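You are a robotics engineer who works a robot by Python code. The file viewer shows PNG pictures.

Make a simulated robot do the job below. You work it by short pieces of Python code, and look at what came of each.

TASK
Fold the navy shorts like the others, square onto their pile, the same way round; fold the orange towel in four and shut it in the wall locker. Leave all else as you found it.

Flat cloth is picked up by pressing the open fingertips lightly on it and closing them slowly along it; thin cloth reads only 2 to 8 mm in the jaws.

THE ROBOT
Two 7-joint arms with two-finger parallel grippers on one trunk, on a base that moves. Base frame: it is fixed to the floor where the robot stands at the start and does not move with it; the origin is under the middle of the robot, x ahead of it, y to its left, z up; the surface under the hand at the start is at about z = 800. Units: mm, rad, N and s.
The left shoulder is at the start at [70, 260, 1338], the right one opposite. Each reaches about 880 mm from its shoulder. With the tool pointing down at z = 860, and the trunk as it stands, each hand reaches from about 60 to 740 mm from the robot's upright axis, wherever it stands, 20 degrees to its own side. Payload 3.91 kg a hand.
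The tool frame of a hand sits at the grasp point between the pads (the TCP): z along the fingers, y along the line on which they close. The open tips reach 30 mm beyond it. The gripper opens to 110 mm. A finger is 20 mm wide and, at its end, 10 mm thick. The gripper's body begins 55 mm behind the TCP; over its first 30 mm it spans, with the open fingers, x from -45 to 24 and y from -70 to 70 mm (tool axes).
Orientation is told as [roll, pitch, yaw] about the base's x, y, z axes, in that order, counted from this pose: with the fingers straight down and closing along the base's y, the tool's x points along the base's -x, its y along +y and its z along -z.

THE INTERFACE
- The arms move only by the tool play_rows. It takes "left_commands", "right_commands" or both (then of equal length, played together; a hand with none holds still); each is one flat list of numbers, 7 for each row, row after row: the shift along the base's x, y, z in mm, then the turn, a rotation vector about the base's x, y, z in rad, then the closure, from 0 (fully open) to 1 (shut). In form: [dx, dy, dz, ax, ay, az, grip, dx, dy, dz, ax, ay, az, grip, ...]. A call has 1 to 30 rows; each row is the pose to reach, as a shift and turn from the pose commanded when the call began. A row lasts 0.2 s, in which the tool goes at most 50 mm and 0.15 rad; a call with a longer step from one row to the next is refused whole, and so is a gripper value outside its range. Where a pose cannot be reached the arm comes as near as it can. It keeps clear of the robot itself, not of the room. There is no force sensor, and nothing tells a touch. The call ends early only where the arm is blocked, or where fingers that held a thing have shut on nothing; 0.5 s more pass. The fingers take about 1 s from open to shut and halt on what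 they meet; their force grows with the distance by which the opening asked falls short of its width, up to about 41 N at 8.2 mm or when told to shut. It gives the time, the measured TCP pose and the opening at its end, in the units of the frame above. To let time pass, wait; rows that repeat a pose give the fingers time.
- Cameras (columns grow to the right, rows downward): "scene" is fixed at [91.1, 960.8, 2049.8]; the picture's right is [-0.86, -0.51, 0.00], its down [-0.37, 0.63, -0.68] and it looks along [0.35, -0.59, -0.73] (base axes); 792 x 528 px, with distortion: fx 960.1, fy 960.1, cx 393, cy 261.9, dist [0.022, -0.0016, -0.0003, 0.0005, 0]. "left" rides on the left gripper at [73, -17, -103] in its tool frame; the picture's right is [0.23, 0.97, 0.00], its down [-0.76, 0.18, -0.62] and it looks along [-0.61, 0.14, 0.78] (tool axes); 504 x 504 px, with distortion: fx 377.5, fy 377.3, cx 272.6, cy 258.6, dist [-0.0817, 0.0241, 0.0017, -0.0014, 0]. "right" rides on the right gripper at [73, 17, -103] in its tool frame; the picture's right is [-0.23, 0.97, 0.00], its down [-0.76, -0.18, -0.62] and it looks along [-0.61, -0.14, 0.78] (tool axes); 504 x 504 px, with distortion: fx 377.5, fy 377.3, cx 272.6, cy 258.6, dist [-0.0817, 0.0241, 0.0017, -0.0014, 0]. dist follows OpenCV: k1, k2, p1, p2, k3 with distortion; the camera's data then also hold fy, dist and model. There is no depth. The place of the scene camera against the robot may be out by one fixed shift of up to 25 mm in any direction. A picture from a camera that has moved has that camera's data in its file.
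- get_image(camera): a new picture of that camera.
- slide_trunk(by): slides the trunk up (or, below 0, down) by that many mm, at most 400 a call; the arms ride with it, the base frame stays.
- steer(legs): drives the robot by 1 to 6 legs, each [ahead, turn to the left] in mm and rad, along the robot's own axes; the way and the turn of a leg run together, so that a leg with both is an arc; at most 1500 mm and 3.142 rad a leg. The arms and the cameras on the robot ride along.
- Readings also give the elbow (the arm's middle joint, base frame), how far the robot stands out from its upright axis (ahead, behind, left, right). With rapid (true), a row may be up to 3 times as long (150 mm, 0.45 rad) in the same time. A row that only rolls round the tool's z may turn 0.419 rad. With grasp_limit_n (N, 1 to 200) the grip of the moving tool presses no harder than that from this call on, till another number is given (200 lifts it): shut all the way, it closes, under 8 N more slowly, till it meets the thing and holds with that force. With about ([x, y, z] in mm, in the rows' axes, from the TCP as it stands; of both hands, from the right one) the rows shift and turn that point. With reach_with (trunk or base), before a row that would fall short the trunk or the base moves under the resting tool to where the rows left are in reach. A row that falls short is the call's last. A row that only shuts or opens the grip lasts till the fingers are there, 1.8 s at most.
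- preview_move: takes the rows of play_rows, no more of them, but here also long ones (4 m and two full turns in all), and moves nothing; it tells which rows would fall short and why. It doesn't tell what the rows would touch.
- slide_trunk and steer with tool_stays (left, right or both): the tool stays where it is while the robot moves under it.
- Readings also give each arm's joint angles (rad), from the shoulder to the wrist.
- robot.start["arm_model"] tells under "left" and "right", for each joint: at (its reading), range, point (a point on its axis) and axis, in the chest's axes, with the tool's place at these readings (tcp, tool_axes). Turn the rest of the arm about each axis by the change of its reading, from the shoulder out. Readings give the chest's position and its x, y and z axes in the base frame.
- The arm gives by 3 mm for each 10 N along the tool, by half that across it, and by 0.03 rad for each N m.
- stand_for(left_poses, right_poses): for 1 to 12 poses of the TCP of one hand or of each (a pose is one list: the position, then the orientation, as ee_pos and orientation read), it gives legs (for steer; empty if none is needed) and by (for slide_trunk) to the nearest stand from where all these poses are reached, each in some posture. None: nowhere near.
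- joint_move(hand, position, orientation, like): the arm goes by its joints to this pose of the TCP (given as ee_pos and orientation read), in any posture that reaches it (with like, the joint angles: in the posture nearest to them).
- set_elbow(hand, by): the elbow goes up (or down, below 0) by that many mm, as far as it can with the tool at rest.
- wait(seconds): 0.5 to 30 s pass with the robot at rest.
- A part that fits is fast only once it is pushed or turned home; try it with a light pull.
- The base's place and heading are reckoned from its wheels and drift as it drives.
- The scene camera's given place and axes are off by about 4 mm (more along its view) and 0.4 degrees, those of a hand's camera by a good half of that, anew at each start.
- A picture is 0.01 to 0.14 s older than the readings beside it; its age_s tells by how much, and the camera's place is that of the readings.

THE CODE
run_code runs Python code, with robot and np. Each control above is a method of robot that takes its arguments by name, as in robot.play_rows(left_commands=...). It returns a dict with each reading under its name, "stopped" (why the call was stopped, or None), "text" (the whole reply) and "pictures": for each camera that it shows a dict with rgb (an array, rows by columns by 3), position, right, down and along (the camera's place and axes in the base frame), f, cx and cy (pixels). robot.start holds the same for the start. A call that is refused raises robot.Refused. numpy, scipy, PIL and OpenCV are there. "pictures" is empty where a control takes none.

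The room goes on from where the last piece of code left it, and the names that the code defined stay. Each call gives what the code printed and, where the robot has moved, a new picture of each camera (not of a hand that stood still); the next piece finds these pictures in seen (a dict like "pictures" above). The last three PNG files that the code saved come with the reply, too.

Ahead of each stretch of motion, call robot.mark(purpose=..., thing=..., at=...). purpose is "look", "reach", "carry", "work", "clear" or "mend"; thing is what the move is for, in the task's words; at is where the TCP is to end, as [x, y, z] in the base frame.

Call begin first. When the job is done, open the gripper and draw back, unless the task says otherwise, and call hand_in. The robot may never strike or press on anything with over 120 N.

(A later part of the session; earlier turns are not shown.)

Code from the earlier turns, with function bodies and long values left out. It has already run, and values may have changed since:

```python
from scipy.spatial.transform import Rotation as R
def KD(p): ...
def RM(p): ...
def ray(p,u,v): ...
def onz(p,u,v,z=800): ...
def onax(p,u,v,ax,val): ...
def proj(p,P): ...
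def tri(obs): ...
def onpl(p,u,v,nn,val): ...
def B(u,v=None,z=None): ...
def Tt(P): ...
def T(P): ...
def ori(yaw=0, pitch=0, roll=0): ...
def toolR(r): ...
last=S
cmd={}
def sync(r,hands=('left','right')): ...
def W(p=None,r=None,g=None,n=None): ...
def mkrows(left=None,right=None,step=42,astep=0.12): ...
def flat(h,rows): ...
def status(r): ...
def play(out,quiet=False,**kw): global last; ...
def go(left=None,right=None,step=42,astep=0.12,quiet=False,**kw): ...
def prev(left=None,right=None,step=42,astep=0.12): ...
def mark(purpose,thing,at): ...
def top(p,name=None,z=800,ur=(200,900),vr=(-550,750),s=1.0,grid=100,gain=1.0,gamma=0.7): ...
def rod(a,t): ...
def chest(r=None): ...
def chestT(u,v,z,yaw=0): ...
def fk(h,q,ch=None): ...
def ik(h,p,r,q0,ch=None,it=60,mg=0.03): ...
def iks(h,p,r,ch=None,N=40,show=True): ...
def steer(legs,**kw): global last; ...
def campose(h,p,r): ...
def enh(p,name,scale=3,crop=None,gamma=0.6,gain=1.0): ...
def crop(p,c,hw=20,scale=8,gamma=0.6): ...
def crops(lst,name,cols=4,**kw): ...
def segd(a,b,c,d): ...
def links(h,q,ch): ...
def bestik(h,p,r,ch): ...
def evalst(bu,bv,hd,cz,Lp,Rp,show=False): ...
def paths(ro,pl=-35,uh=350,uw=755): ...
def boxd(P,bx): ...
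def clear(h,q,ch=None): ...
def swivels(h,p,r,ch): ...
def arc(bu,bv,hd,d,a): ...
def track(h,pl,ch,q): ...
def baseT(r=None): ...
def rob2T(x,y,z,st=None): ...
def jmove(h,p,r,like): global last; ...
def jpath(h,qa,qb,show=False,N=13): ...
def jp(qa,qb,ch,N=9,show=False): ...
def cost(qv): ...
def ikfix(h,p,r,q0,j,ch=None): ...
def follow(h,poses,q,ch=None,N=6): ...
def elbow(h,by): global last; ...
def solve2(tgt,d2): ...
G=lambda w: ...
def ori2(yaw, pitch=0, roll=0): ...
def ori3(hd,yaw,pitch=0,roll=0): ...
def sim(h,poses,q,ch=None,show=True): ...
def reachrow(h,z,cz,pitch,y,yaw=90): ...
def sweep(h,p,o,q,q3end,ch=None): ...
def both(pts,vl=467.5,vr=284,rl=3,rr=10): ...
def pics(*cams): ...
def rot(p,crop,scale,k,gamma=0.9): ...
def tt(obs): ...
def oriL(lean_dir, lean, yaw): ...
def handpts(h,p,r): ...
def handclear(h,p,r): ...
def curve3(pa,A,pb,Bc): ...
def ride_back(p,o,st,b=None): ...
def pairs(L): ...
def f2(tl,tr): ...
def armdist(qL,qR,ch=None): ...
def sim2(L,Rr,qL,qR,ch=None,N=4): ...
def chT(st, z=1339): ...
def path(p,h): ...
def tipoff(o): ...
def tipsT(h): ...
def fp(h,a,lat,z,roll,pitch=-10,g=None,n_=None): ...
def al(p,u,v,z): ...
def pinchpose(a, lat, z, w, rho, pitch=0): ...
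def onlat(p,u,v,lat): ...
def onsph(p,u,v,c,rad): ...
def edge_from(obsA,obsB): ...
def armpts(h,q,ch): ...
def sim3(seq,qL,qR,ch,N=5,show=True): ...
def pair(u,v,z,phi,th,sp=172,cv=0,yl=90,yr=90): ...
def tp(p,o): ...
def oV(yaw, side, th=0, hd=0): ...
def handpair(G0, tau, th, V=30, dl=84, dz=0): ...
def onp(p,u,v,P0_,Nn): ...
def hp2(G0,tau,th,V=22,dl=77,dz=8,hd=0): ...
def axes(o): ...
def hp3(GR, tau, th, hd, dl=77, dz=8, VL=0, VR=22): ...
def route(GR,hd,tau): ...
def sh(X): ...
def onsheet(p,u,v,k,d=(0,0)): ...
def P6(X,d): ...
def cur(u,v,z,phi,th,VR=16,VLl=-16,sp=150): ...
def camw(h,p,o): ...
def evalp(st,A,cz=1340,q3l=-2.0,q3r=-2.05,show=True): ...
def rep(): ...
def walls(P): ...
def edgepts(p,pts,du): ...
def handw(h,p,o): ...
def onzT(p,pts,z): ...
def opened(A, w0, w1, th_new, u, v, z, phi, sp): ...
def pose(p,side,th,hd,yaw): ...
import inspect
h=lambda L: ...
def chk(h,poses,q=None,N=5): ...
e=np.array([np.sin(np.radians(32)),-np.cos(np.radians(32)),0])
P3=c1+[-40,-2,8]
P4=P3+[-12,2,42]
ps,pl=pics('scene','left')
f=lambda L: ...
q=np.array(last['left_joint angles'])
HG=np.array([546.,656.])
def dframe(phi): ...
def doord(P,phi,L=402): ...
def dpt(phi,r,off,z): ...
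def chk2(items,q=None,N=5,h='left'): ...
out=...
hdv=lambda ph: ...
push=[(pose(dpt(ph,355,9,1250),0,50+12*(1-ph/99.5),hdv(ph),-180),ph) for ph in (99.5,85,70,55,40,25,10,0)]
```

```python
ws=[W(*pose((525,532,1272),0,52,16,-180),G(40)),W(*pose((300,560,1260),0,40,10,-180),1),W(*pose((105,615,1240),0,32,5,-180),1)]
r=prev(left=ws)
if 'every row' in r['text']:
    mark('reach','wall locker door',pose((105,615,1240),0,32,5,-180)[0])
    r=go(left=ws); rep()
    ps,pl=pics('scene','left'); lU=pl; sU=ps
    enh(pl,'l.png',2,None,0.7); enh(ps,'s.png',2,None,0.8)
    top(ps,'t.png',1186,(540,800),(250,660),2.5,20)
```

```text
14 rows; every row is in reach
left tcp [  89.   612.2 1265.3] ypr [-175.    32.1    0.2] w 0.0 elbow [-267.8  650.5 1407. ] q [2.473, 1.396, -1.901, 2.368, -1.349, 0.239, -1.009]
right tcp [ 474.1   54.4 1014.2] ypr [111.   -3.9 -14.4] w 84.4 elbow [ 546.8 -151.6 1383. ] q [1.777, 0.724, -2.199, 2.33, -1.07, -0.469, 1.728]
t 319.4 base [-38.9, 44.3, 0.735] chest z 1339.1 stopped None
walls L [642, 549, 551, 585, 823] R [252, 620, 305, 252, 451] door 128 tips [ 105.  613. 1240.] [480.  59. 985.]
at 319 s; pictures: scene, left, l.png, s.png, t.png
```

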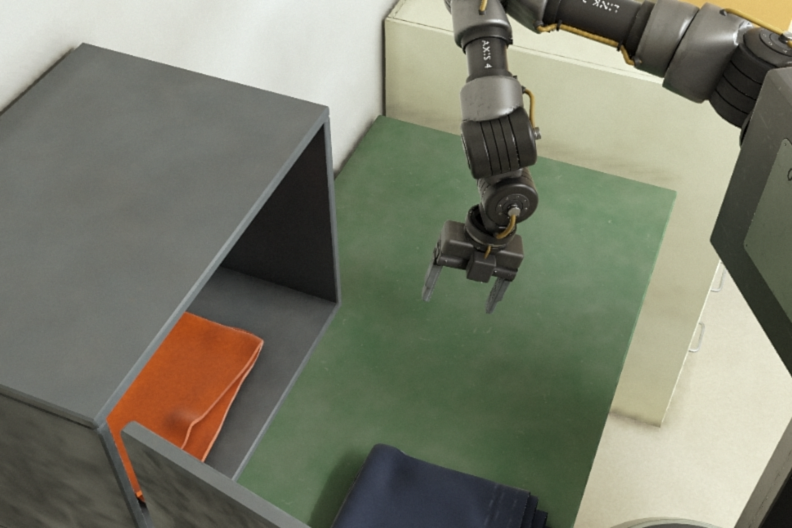

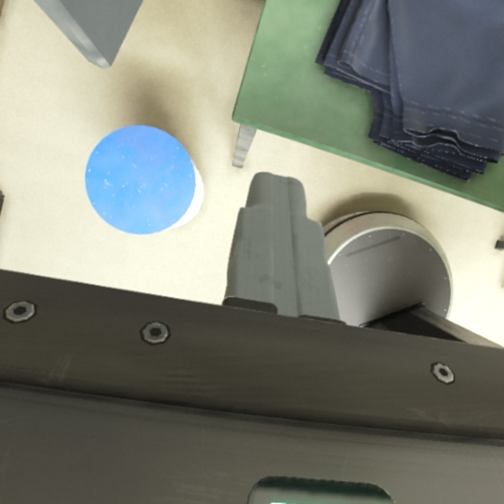

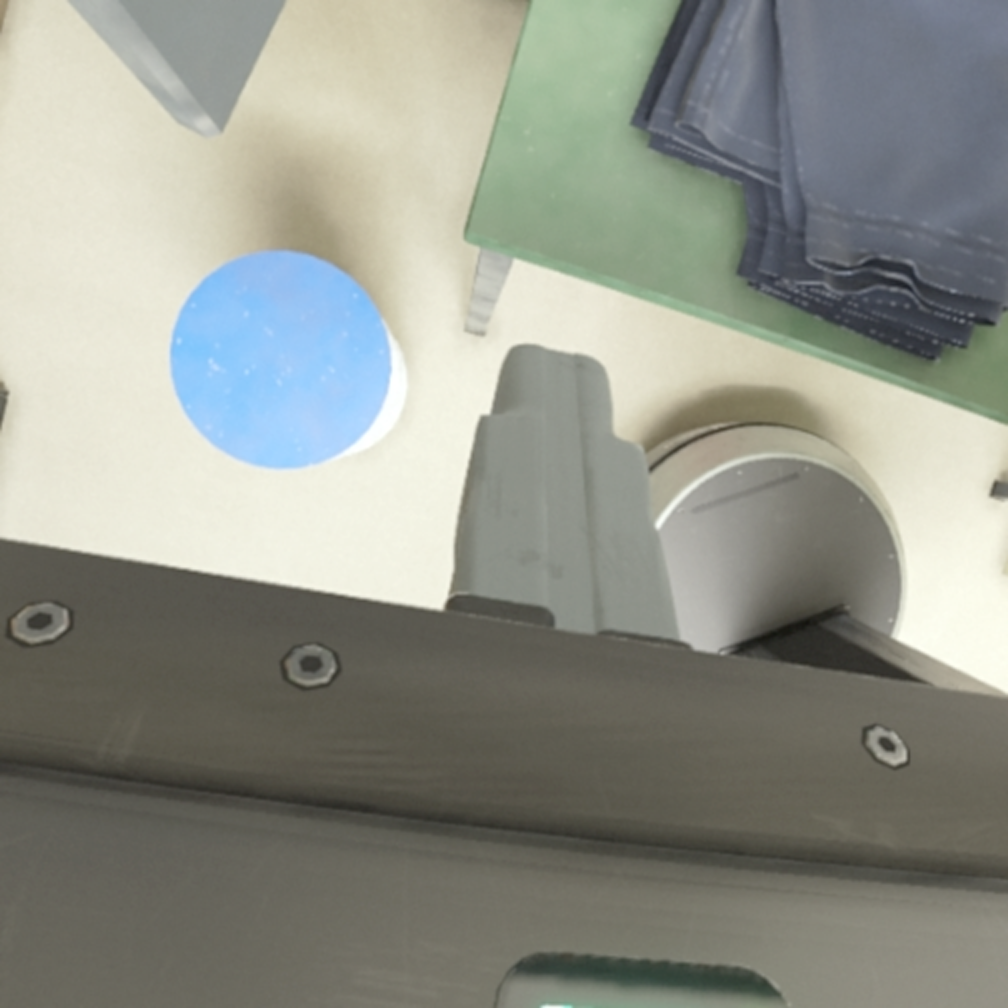

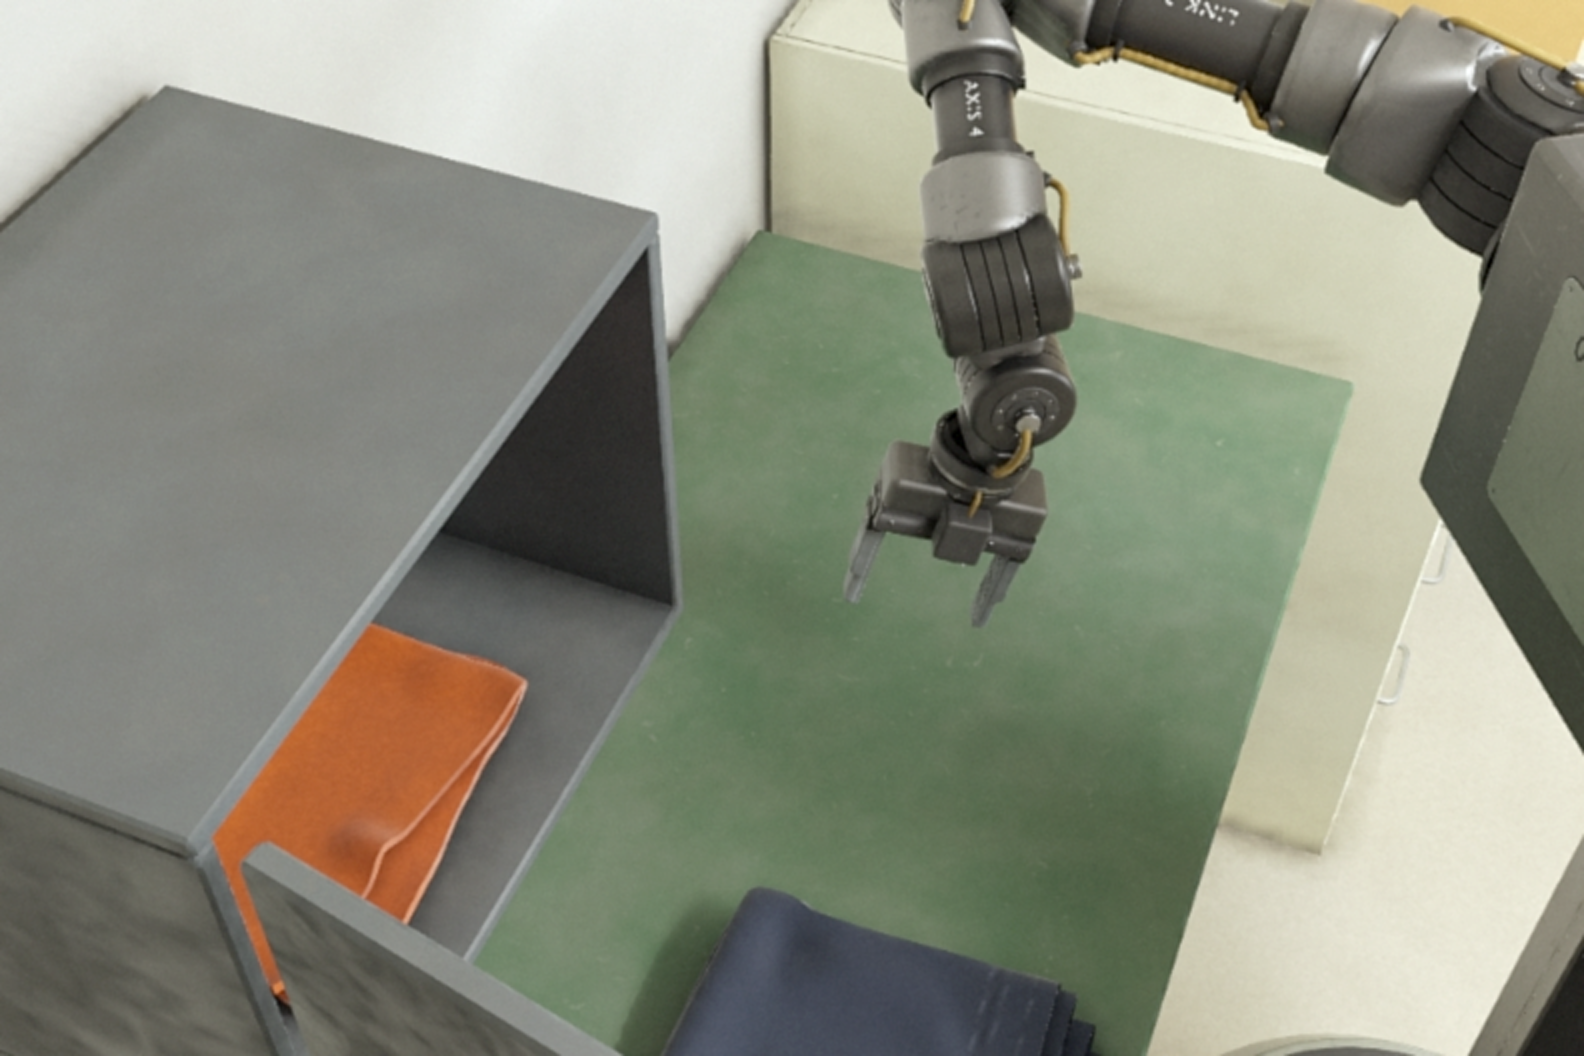

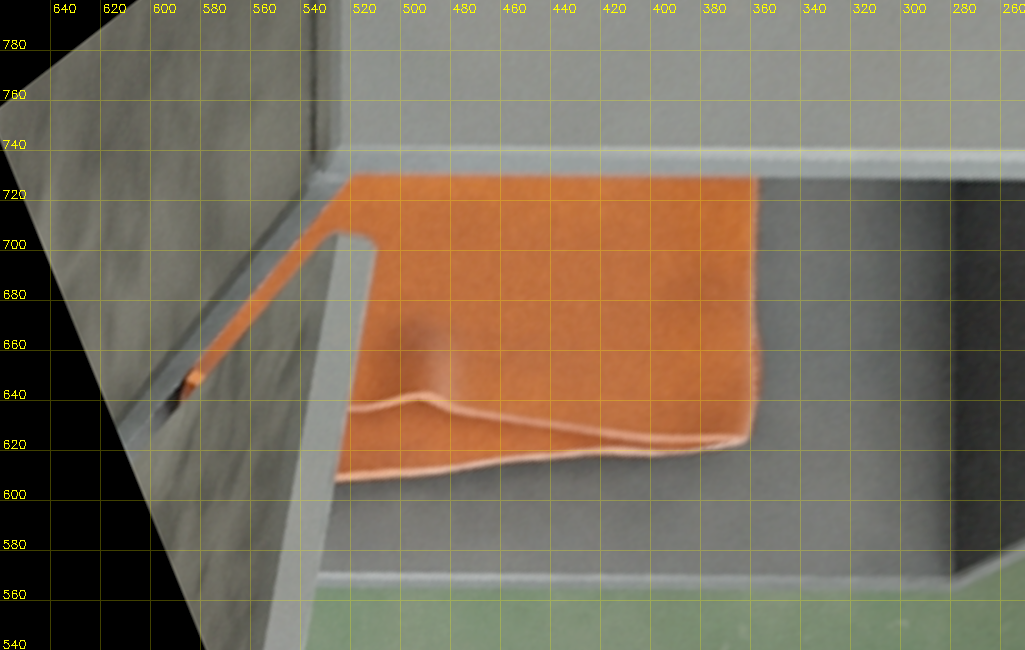

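```python
for z in (1156,1162): print(z,onzT(pl,h([(222,131),(204,138),(183,125),(284,2)]),z))
print(np.round(Tt(pl['position'])))
# vertical free edge check
for z in (1160,1200,1240,1280):
    print(z,np.round(proj(pl,np.array([B(dpt(99.5,400,0,z)),B(dpt(99.5,400,-18,z))]))*2))
enh(pl,'l.png',6,(0,0,170,110),0.9)
```

```text
1156 [[159.0, 717.0], [155.0, 722.0], [157.0, 728.0], [200.0, 710.0]]
1162 [[157.0, 715.0], [154.0, 719.0], [156.0, 726.0], [197.0, 708.0]]
[  95.  630. 1392.]
1160 [[195. 146.]
 [253. 174.]]
1200 [[138.  85.]
 [210. 120.]]
1240 [[ 50.  -9.]
 [143.  37.]]
1280 [[-20000. -20000.]
 [    21.   -114.]]
at 319 s; pictures: l.png
```

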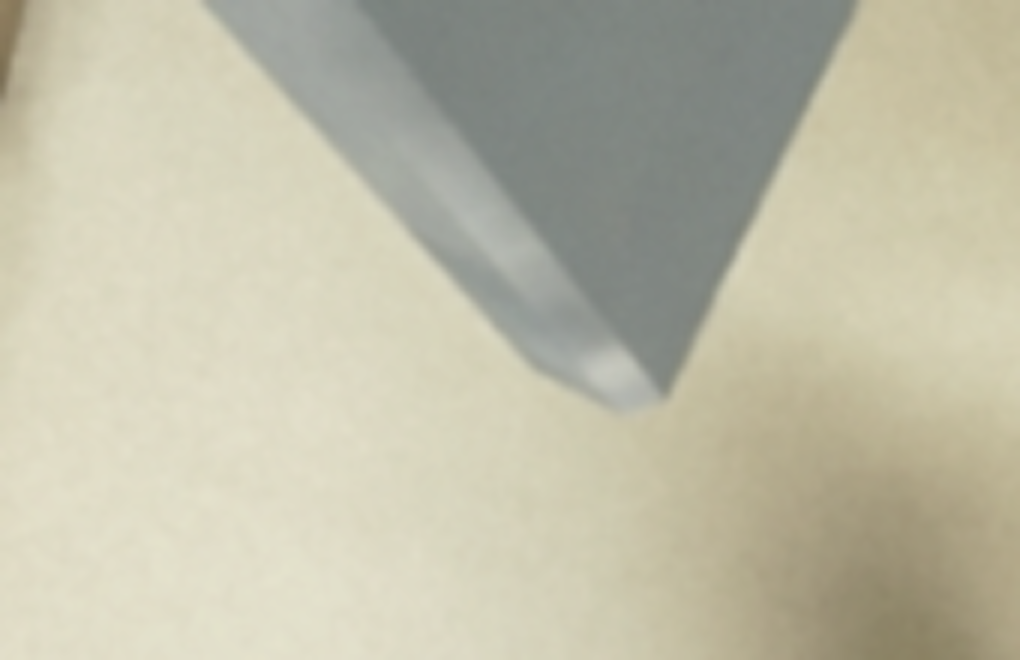

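```python
a1=pose((82,720,1240),0,34,-10,-180); a2=pose((112,805,1248),0,46,-28,-180)
chk2([(a1,100.6),(a2,100.6)])
ws=[W(*a1,1),W(*a2,1)]
r=prev(left=ws)
if 'every row' in r['text']:
    mark('reach','wall locker door',a2[0])
    r=go(left=ws); rep()
    pl,=pics('left'); lV=pl
    enh(pl,'l.png',2,None,0.8)
```

```text
100.6 [  82.  720. 1240.] [ 2.42  1.45 -1.97  1.83 -1.4   0.41 -1.83] 0.0 elb [-278.  650. 1387.] door arm/cam/hand/tip, locker [149  53  77  62 553 458 492]
100.6 [ 112.  805. 1248.] [ 2.24  1.16 -2.17  1.06 -1.34  0.95 -2.62] 0.1 elb [-185.  671. 1433.] door arm/cam/hand/tip, locker [161  68 102  61 581 488 513]
7 rows; every row is in reach
left tcp [  94.3  814.  1269. ] ypr [1.521e+02 4.600e+01 1.000e-01] w 0.0 elbow [-186.3  668.9 1434. ] q [2.251, 1.166, -2.192, 1.08, -1.319, 0.955, -2.601]
right tcp [ 475.5   54.4 1013.3] ypr [111.   -3.9 -14.3] w 84.4 elbow [ 546.8 -151.6 1383. ] q [1.775, 0.724, -2.201, 2.33, -1.068, -0.471, 1.726]
t 321.4 base [-38.8, 44.3, 0.735] chest z 1339.8 stopped None
walls L [684, 592, 598, 622, 857] R [251, 621, 305, 252, 450] door 133 tips [ 113.  804. 1248.] [482.  59. 984.]
at 321 s; pictures: scene, left, l.png
```

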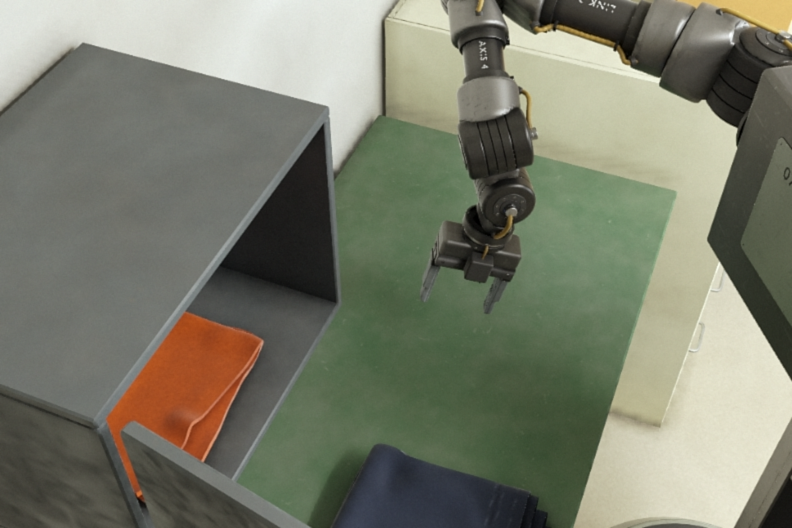

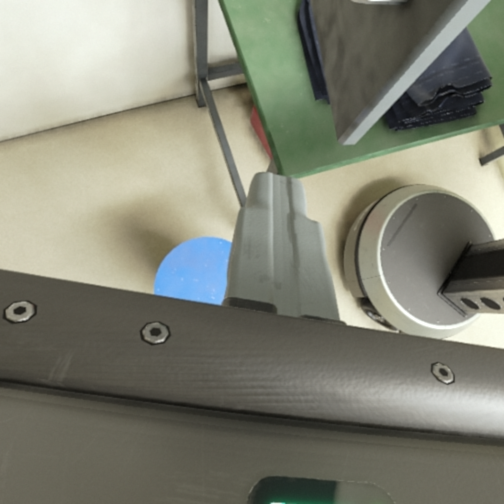

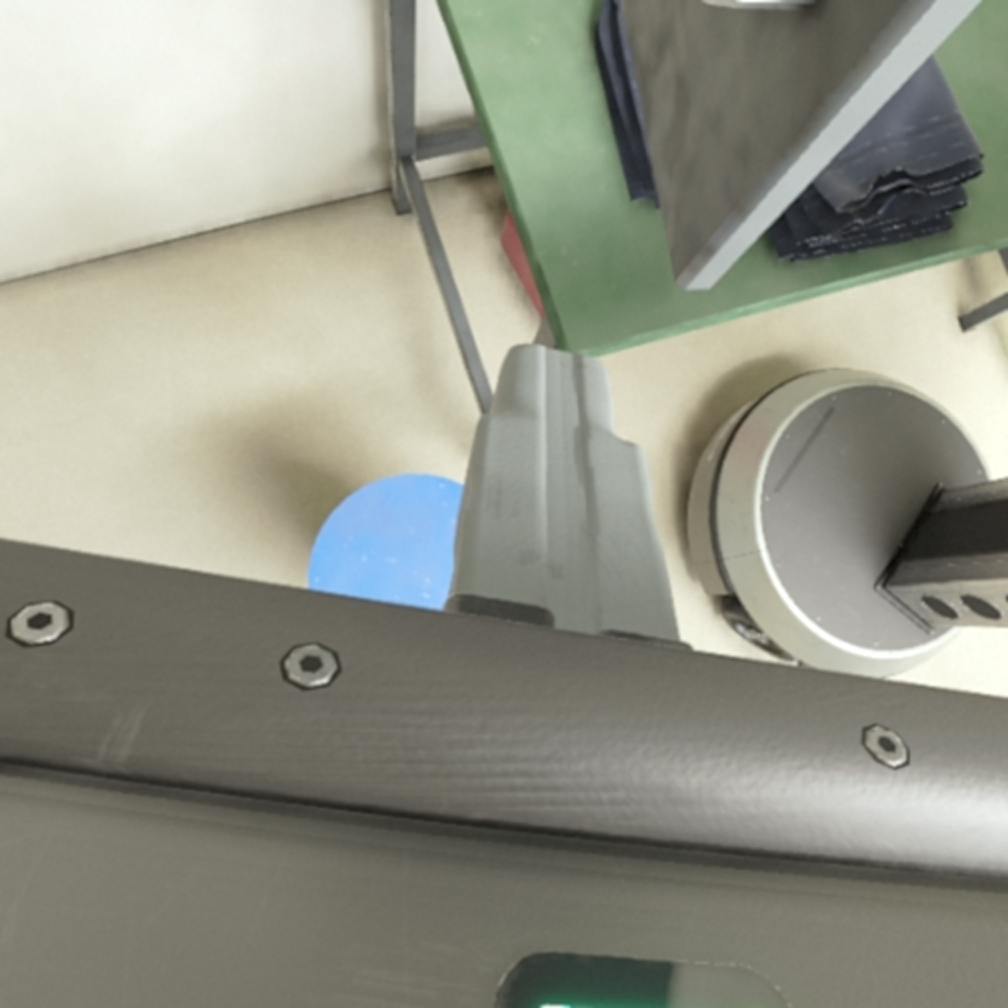

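```python
def ondoor(p,uv,phi,off=0):
    a=Tt(p['position']); b=Tt(onz(p,*uv,1000)); d,no=dframe(phi)
    t=(off-(a[:2]-HG)@no)/((b-a)[:2]@no); X=a+t*(b-a); return np.round([(X[:2]-HG)@d,X[2]])
print(np.round(Tt(pl['position'])))
print('bottom corner outer/inner',onzT(pl,h([(678,281),(688,290),(709,289)]),1158),'bottom edge',onzT(pl,h([(660,210),(618,2)]),1158))
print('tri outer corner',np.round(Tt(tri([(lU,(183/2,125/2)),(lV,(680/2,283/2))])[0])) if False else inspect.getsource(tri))
print('foot',ondoor(pl,(812/2,3/2),100.6),'outer part',[ondoor(pl,(705/2,1),100.6,o) for o in (20,28,35)])
print('free edge',ondoor(pl,(678/2,281/2),100.6),ondoor(pl,(915/2,2/2),100.6))
enh(pl,'l.png',6,(290,0,504,160),0.8)
```

```text
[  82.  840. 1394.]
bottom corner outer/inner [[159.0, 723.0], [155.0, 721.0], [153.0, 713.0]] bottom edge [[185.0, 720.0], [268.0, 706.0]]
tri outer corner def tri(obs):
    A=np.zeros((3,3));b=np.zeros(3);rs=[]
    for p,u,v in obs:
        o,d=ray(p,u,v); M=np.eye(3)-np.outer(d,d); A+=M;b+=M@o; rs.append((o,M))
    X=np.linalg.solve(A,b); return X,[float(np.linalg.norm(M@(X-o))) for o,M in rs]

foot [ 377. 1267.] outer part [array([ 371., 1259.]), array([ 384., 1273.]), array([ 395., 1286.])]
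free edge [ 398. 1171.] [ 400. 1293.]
at 321 s; pictures: l.png
```

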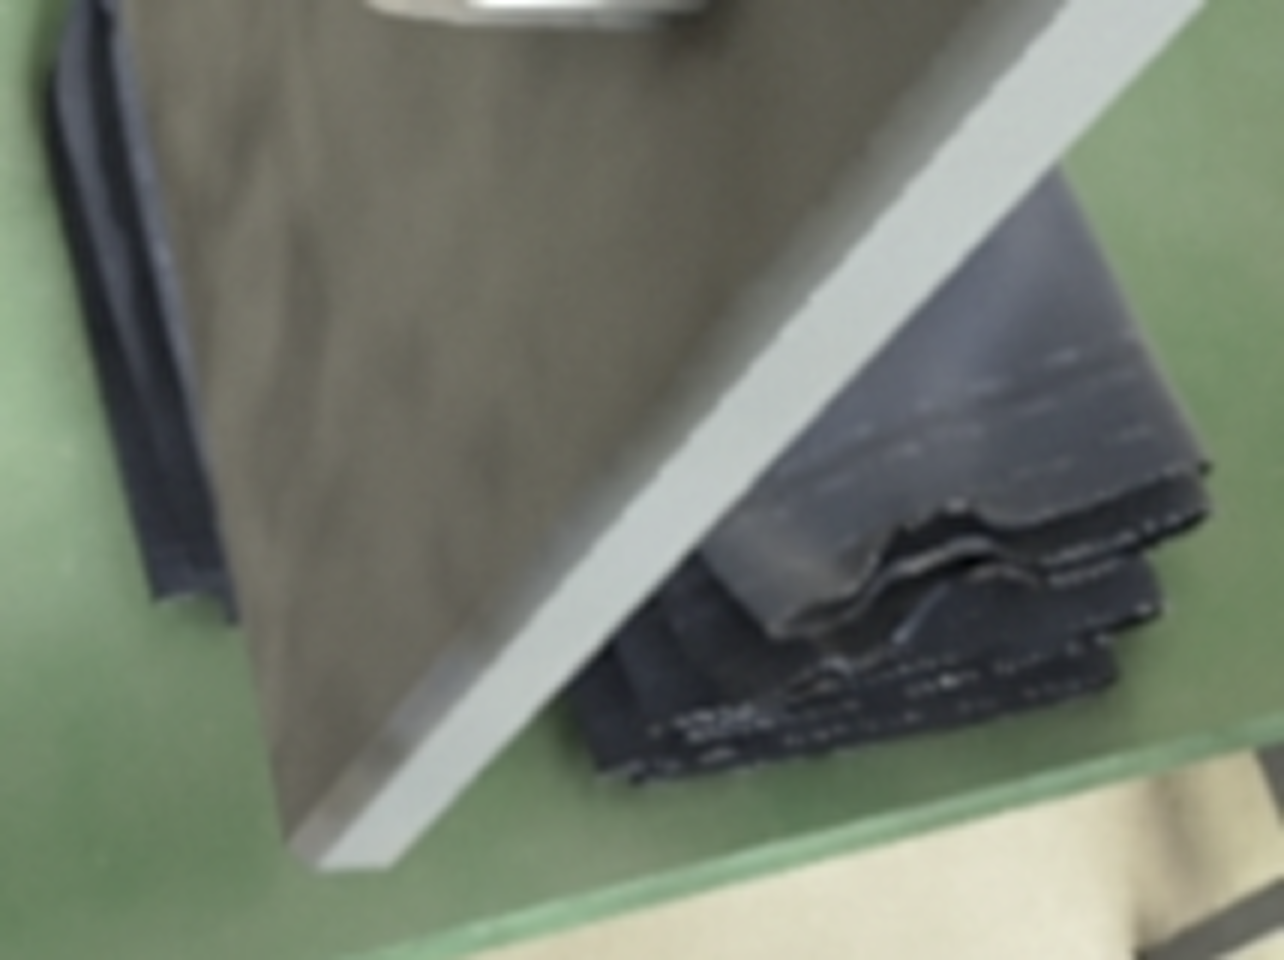

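```python
def handpts(p,o):
    Rm=toolR(o)
    pts=[(x,y,z) for x in (-45,0,24) for y in np.linspace(-58,58,7) for z in (-55,-75,-100)]+[(x,y,z) for x in (-11,11) for y in (-20,20) for z in (10,-10,-30)]+[(x,y,z) for x in (24,50,75) for y in (-35,0,12) for z in (-100,-130)]
    return np.array([Tt(B(p)+Rm@np.array(q,float)) for q in pts])
def handled(P,phi):
    d,no=dframe(phi); X=np.atleast_2d(P); s=(X[:,:2]-HG)@d; t=(X[:,:2]-HG)@no
    return round(boxd(np.stack([s,t,X[:,2]],1),(np.array([355,0,1250.]),np.array([387,40,1380.]))).min())
def ppose(ph,r=357,ex=0,z=1198):
    hd=np.interp(ph,[0,20,50,101],[-8,-24,-40,-45]); th=np.interp(ph,[0,50,101],[70,64,64])
    al=np.radians((90-ph)-hd); off=10*abs(np.cos(al))+10*np.cos(np.radians(th))*np.sin(al)
    return pose(dpt(ph,r,off+ex,z),0,th,hd,-180)
items=[(pose((160,780,1205),0,60,-40,-180),100.3),(ppose(100.3,ex=8),100.3)]+[(ppose(ph),ph) for ph in (95,85,72,60,48,36,24,14,6,0)]
chk2(items)
for (p,o),ph in items: print(ph,'handle',handled(handpts(p,o),ph),handled(camw('left',p,o),ph),'door',doord(handpts(p,o),ph))
```

```text
100.3 [ 160.  780. 1205.] [ 1.95  1.09 -2.15  0.96 -1.07  1.3  -2.69] 0.0 elb [-139.  683. 1397.] door arm/cam/hand/tip, locker [175 106  88  53 558 477 464]
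100.3 [ 198.  738. 1198.] [ 1.8   1.09 -1.92  1.07 -1.03  1.24 -2.62] 0.3 elb [-132.  686. 1375.] door arm/cam/hand/tip, locker [129  68  42  19 507 430 410]
95 [ 191.  698. 1198.] [ 1.68  1.23 -1.66  1.36 -0.97  1.04 -2.44] 0.0 elb [-183.  682. 1353.] door arm/cam/hand/tip, locker [126  64  41  11 501 423 403]
85 [ 189.  635. 1198.] [ 1.55  1.36 -1.52  1.71 -0.76  0.86 -2.17] 0.0 elb [-228.  672. 1339.] door arm/cam/hand/tip, locker [126  65  42  10 490 414 391]
72 [ 204.  554. 1198.] [ 1.49  1.39 -1.48  2.02 -0.58  0.61 -1.93] 0.0 elb [-241.  667. 1334.] door arm/cam/hand/tip, locker [133  72  46   9 471 398 373]
60 [ 233.  484. 1198.] [ 1.47  1.31 -1.47  2.21 -0.51  0.35 -1.78] 0.0 elb [-211.  676. 1329.] door arm/cam/hand/tip, locker [142  78  53   7 448 379 353]
48 [ 277.  421. 1198.] [ 1.46  1.13 -1.47  2.31 -0.48  0.07 -1.65] 0.0 elb [-146.  687. 1322.] door arm/cam/hand/tip, locker [149  81  60   6 415 350 316]
36 [ 332.  370. 1198.] [ 1.45  0.91 -1.48  2.34 -0.47 -0.27 -1.51] 0.0 elb [ -61.  683. 1312.] door arm/cam/hand/tip, locker [153  82  66   5 371 309 272]
24 [ 397.  332. 1198.] [ 1.45  0.67 -1.5   2.26 -0.48 -0.52 -1.42] 0.0 elb [  25.  658. 1304.] door arm/cam/hand/tip, locker [155  84  71   4 317 260 220]
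14 [ 455.  311. 1198.] [ 1.45  0.49 -1.51  2.13 -0.48 -0.7  -1.36] 0.3 elb [  86.  626. 1299.] door arm/cam/hand/tip, locker [157  86  69   4 269 201 176]
6 [ 504.  301. 1198.] [ 1.45  0.35 -1.51  1.99 -0.48 -0.8  -1.33] 0.2 elb [ 127.  595. 1296.] door arm/cam/hand/tip, locker [158  88  69   5 221 154 141]
0 [ 541.  299. 1198.] [ 1.44  0.26 -1.52  1.87 -0.47 -0.86 -1.33] 0.1 elb [ 153.  570. 1294.] door arm/cam/hand/tip, locker [158  89  68   5 184 120 102]
100.3 handle 43 85 door 46
100.3 handle 26 38 door 10
95 handle 23 33 door 3
85 handle 24 34 door 6
72 handle 20 37 door 10
60 handle 18 40 door 13
48 handle 20 41 door 16
36 handle 22 43 door 17
24 handle 24 46 door 18
14 handle 27 50 door 17
6 handle 28 52 door 17
0 handle 28 54 door 17
at 321 s; pictures: none, as the robot has not moved
```

```python
ws=[W(*pose((160,780,1205),0,60,-40,-180),1),W(*ppose(100.3,ex=6),1,2)]+[W(*ppose(ph),1,2) for ph in (94,85,76,67,58,49,40)]
r=prev(left=ws)
if 'every row' in r['text']:
    mark('work','wall locker door',ppose(40)[0])
    r=go(left=ws); rep()
    ps,pl=pics('scene','left'); lW=pl; sW=ps
    enh(ps,'s.png',2,None,0.8)
    top(ps,'t.png',1460,(200,700),(200,700),2,50)
```

```text
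19 rows; every row is in reach
left tcp [ 291.6  400.  1210.7] ypr [145.6  65.2   0.3] w 0.0 elbow [ -89.8  686.2 1318. ] q [1.464, 0.983, -1.497, 2.337, -0.461, -0.164, -1.552]
right tcp [ 475.    53.9 1014.1] ypr [111.   -4.  -14.4] w 84.4 elbow [ 546.8 -151.6 1383. ] q [1.775, 0.724, -2.201, 2.328, -1.068, -0.473, 1.726]
t 326.3 base [-38.9, 44.3, 0.735] chest z 1340.5 stopped None
walls L [424, 412, 415, 386, 650] R [252, 621, 305, 252, 450] door 173 tips [ 314.  384. 1198.] [481.  59. 985.]
at 326 s; pictures: scene, left, s.png, t.png
```

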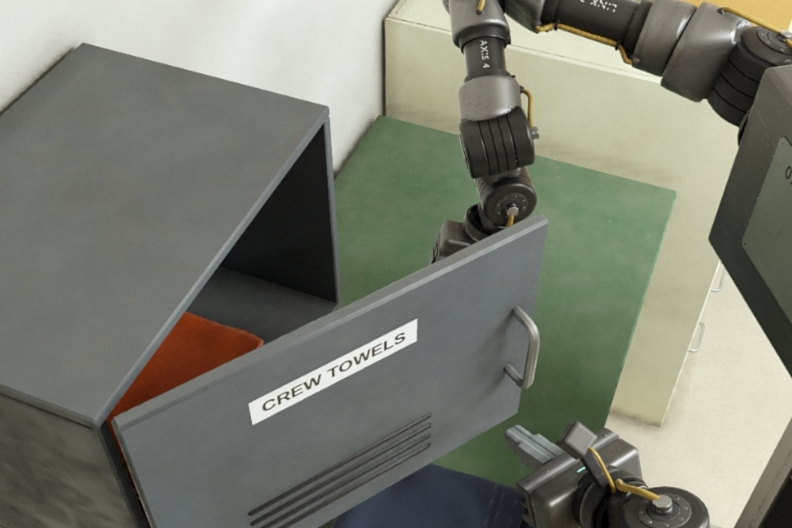

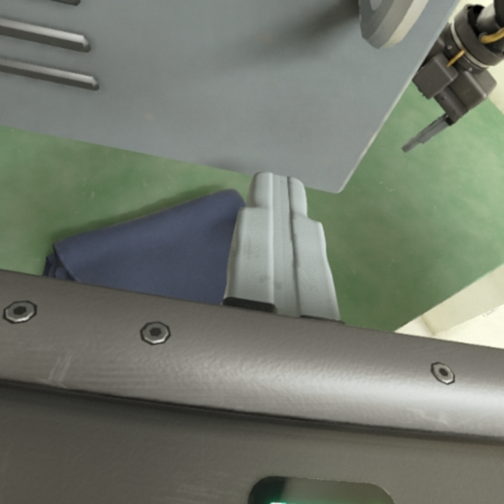

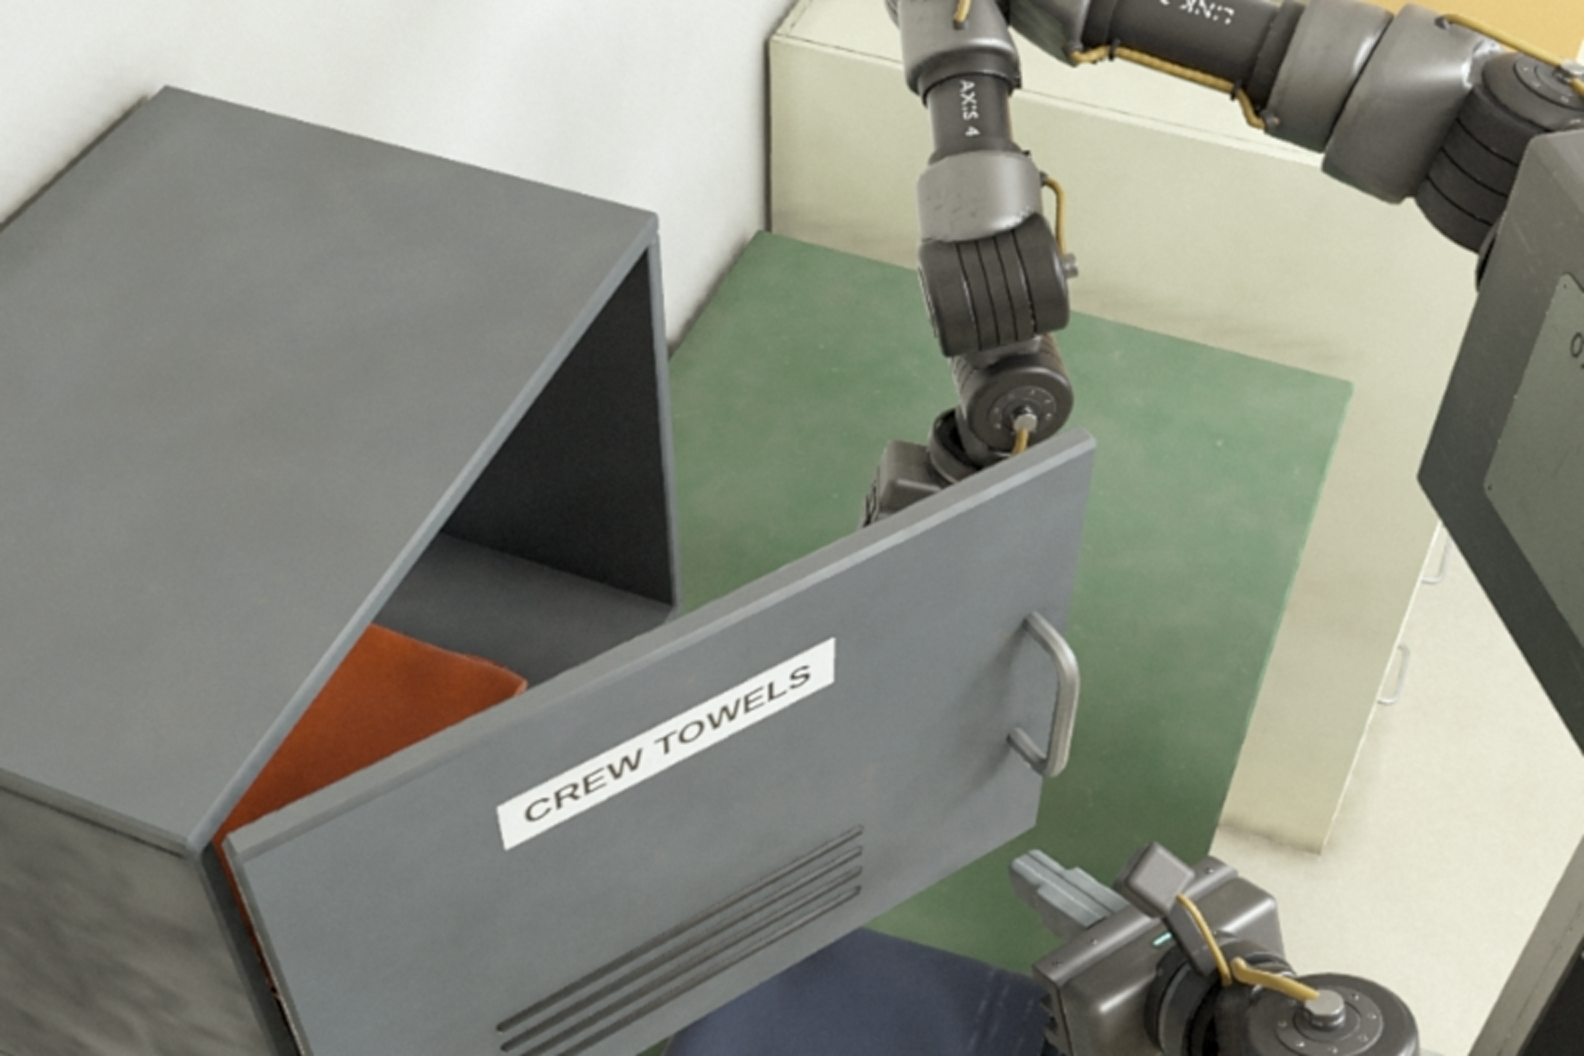

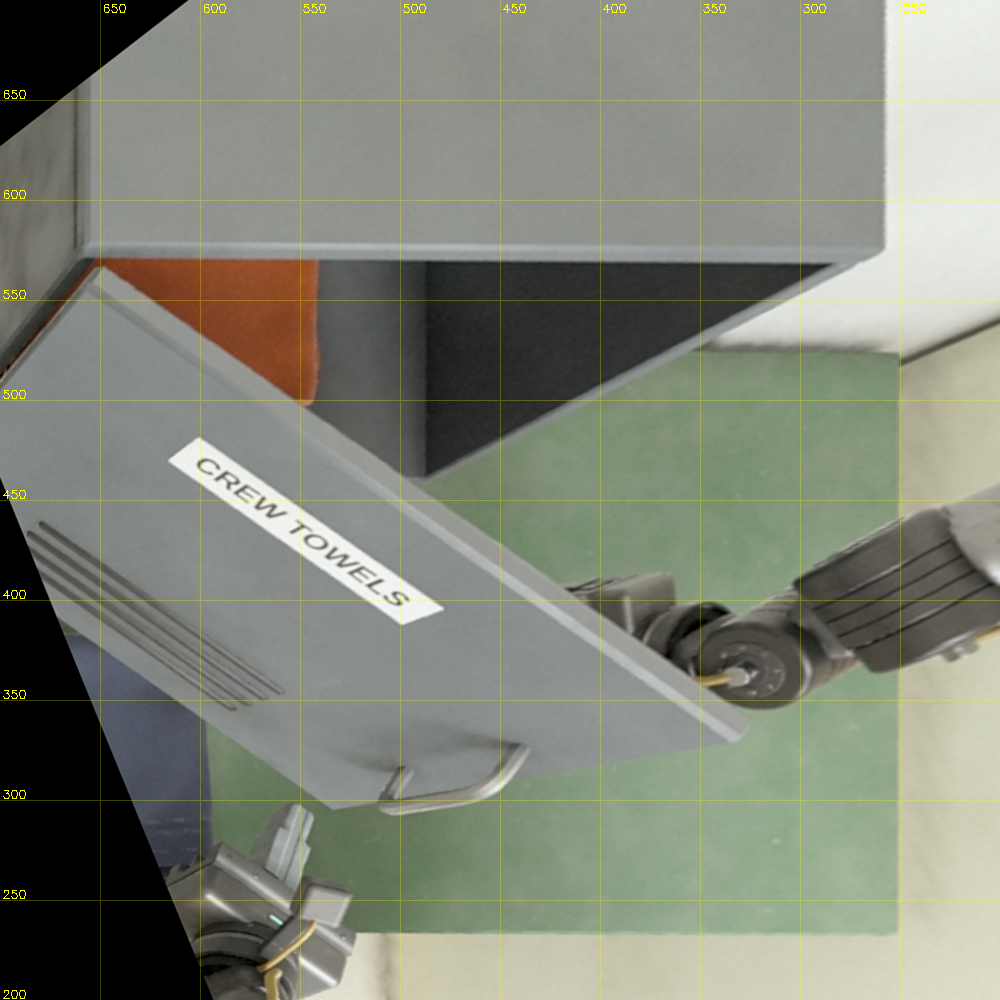

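```python
ws=[W(*ppose(31),1,2),W(*ppose(22),1,2),W(*ppose(14),1,2),W(*ppose(8),1,2),W(*ppose(4),1,2),W(*ppose(1.5),1,2),W(*ppose(0.3),1,2)]
r=prev(left=ws)
if 'every row' in r['text']:
    mark('work','wall locker door',ppose(0)[0])
    r=go(left=ws); print(tipsT('left'),ppose(0.3)[0]+tipoff(ppose(0.3)[1]))
    ps,pl=pics('scene','left'); lX=pl; sX=ps
    enh(ps,'s.png',2,None,0.8)
    top(ps,'t.png',1460,(480,640),(220,700),2.5,20)
    enh(pl,'l.png',2,None,0.8)
```

```text
14 rows; every row is in reach
left tcp [ 512.3  301.2 1208.3] ypr [1.717e+02 7.000e+01 1.000e-01] w 0.0 elbow [ 152.9  569.9 1298. ] q [1.457, 0.26, -1.532, 1.869, -0.457, -0.85, -1.316]
right tcp [ 475.    53.9 1014.1] ypr [111.   -4.  -14.4] w 84.4 elbow [ 546.8 -151.6 1383. ] q [1.778, 0.724, -2.199, 2.332, -1.07, -0.469, 1.728]
t 330.1 base [-38.9, 44.3, 0.735] chest z 1339.2 stopped None
[ 540.189936    297.09287982 1198.04701466] [ 539.35620631  299.02989341 1198.        ]
at 330 s; pictures: scene, left, s.png, t.png, l.png
```

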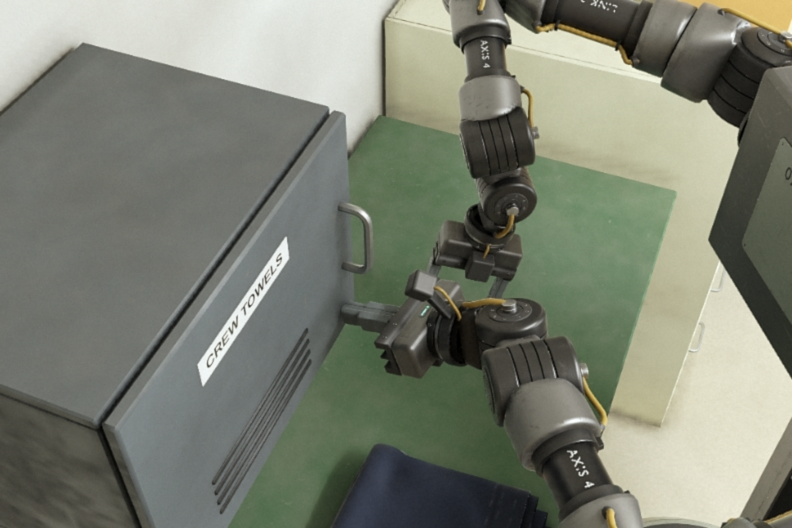

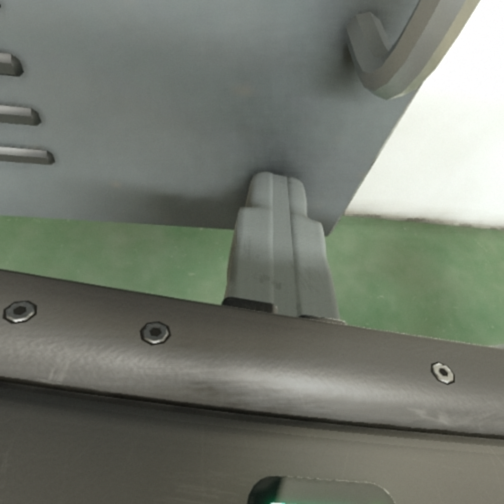

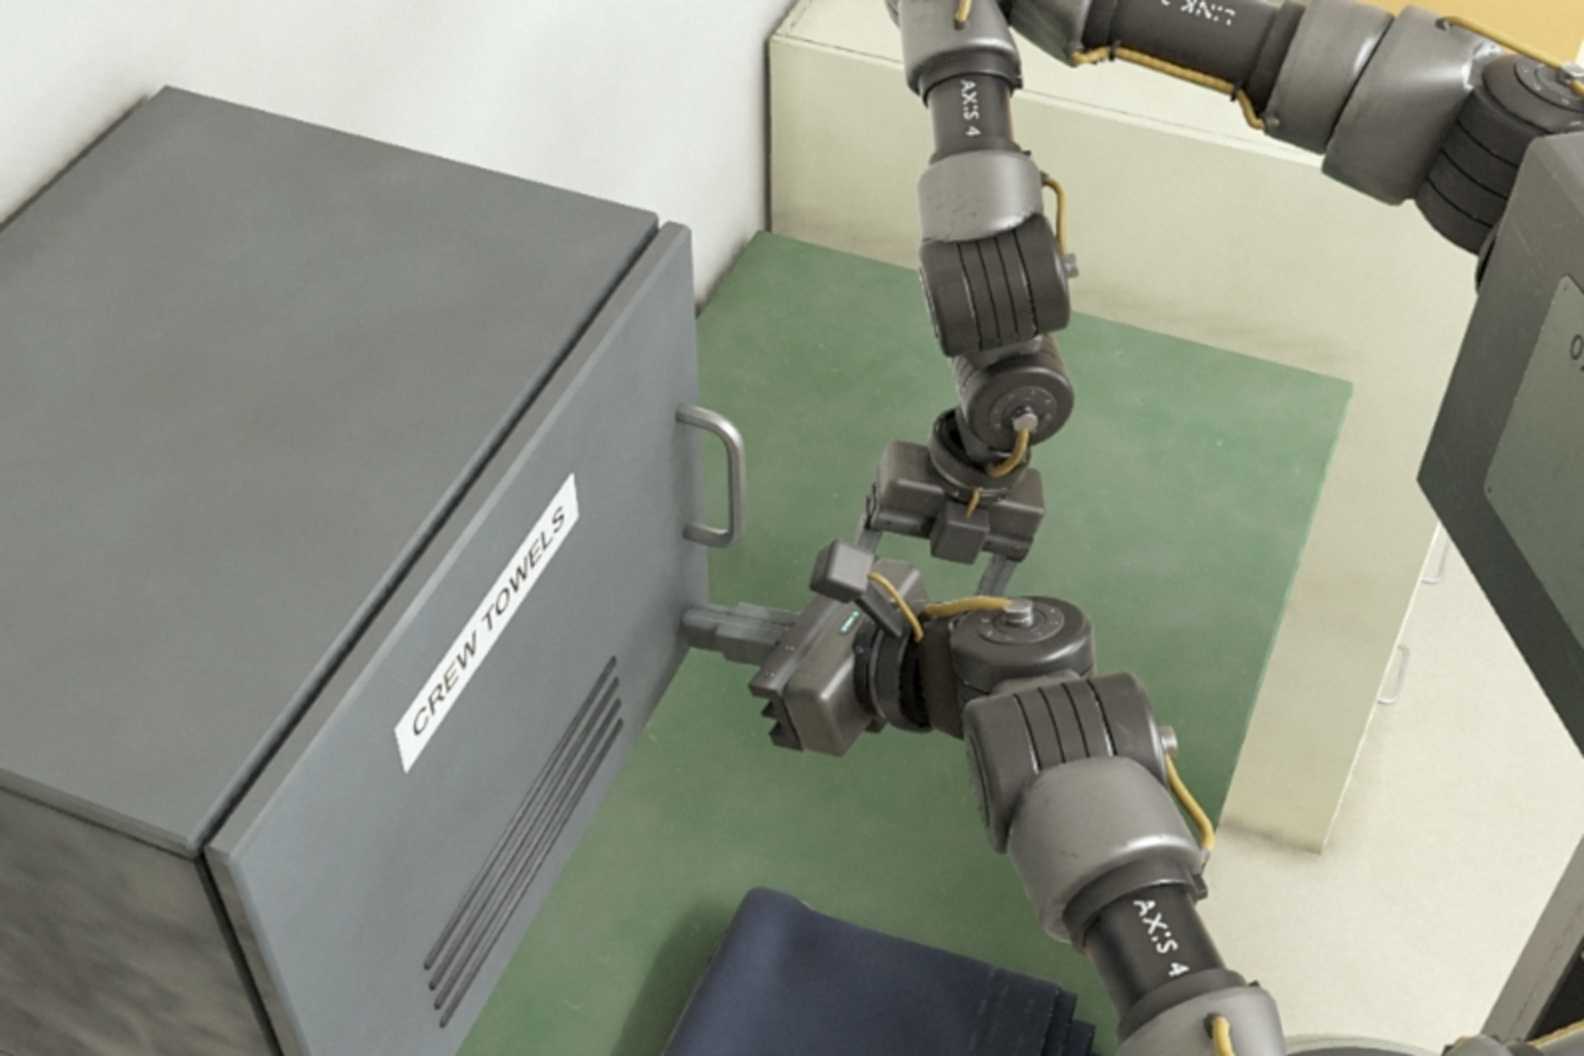

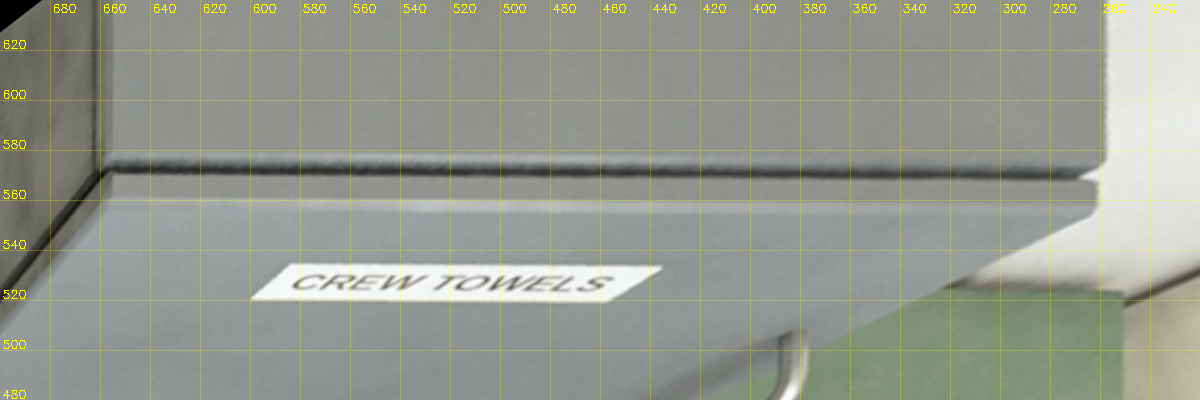

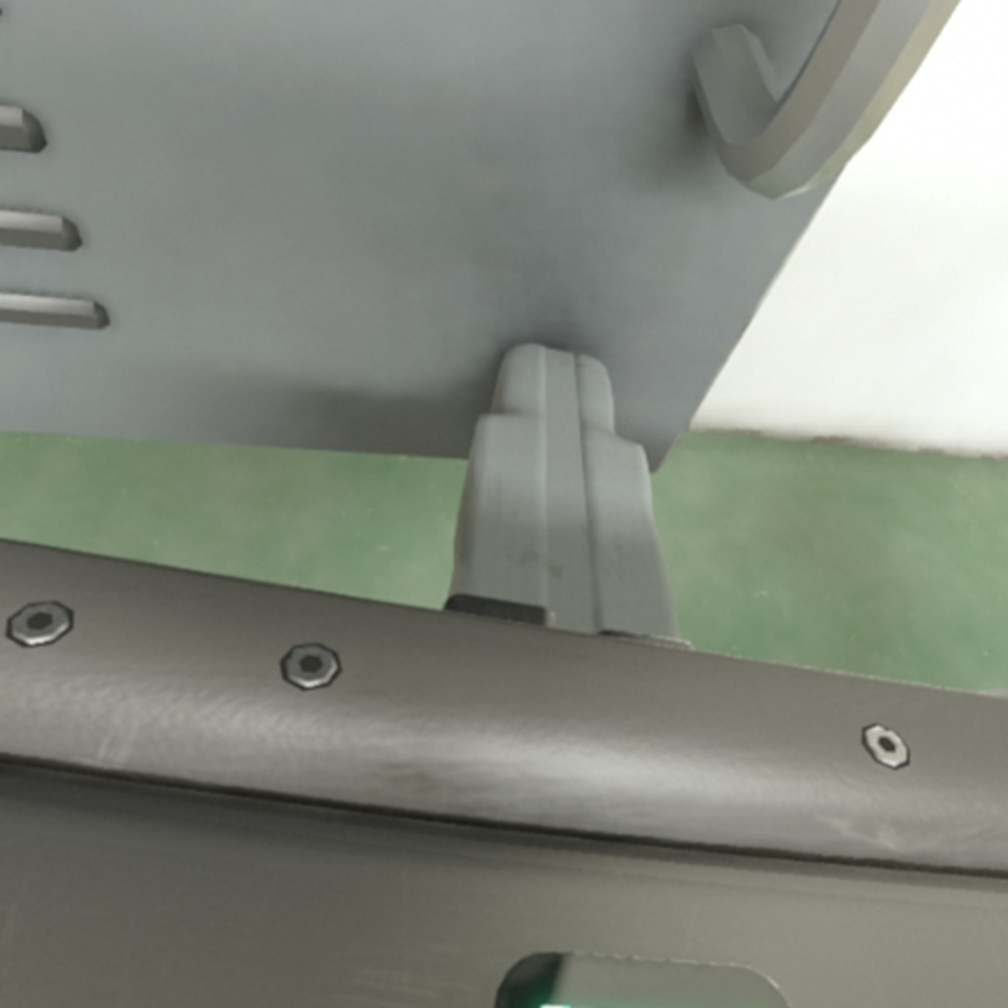

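```python
for z in (1159,1162): print(z,onzT(pl,h([(5,432),(240,446),(460,459),(655,472)]),z))
X,res=tri([(lW,340,192),(lW,340,192)]) if False else (None,None)
def seam(ps):
    im=top(ps,None,1460,(545,590),(270,650),4,0,1.0,1.0).astype(float).mean(2)
    us=np.arange(590,545,-0.25); out=[]
    for v0,v1 in ((640,600),(560,520),(460,420),(380,340),(320,285)):
        pr_=im[:,int((650-v0)*4):int((650-v1)*4)].mean(1); i=pr_.argmin(); half=(pr_[i]+np.median(pr_[:30]))/2
        idx=np.where(pr_[:110]<half)[0]; out.append((round(us[idx.min()],2),round(us[idx.max()],2)))
    return out
print(seam(sX))
```

```text
1159 [[551.0, 412.0], [551.0, 361.0], [551.0, 309.0], [551.0, 258.0]]
1162 [[548.0, 411.0], [549.0, 360.0], [549.0, 310.0], [549.0, 259.0]]
[(np.float64(574.5), np.float64(570.5)), (np.float64(573.75), np.float64(570.0)), (np.float64(573.25), np.float64(569.25)), (np.float64(572.75), np.float64(568.75)), (np.float64(572.75), np.float64(568.5))]
at 330 s; pictures: none, as the robot has not moved
```

```python
Pp=pose((549.5,299,1198),0,70,-8,-180)
mark('work','wall locker door',Pp[0])
r=go(left=[W(*Pp,1,3)]); print(tipsT('left'))
ps,pl=pics('scene','left'); lY=pl; sY=ps
print(seam(sY))
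top(ps,'t.png',1460,(480,640),(220,700),2.5,20)
```

```text
left tcp [ 514.   301.6 1209. ] ypr [1.722e+02 6.980e+01 1.000e-01] w 0.0 elbow [ 155.6  567.5 1299. ] q [1.459, 0.248, -1.529, 1.85, -0.471, -0.848, -1.307]
right tcp [ 472.4   54.4 1015.8] ypr [111.   -3.8 -14.1] w 84.4 elbow [ 546.8 -151.6 1384. ] q [1.78, 0.724, -2.199, 2.328, -1.07, -0.457, 1.726]
t 331.3 base [-39.0, 44.2, 0.735] chest z 1339.1 stopped None
[ 541.85515693  297.71215298 1198.63432304]
[(np.float64(574.5), np.float64(570.5)), (np.float64(574.0), np.float64(570.0)), (np.float64(573.25), np.float64(569.25)), (np.float64(572.75), np.float64(568.75)), (np.float64(572.75), np.float64(568.5))]
at 331 s; pictures: scene, t.png
```

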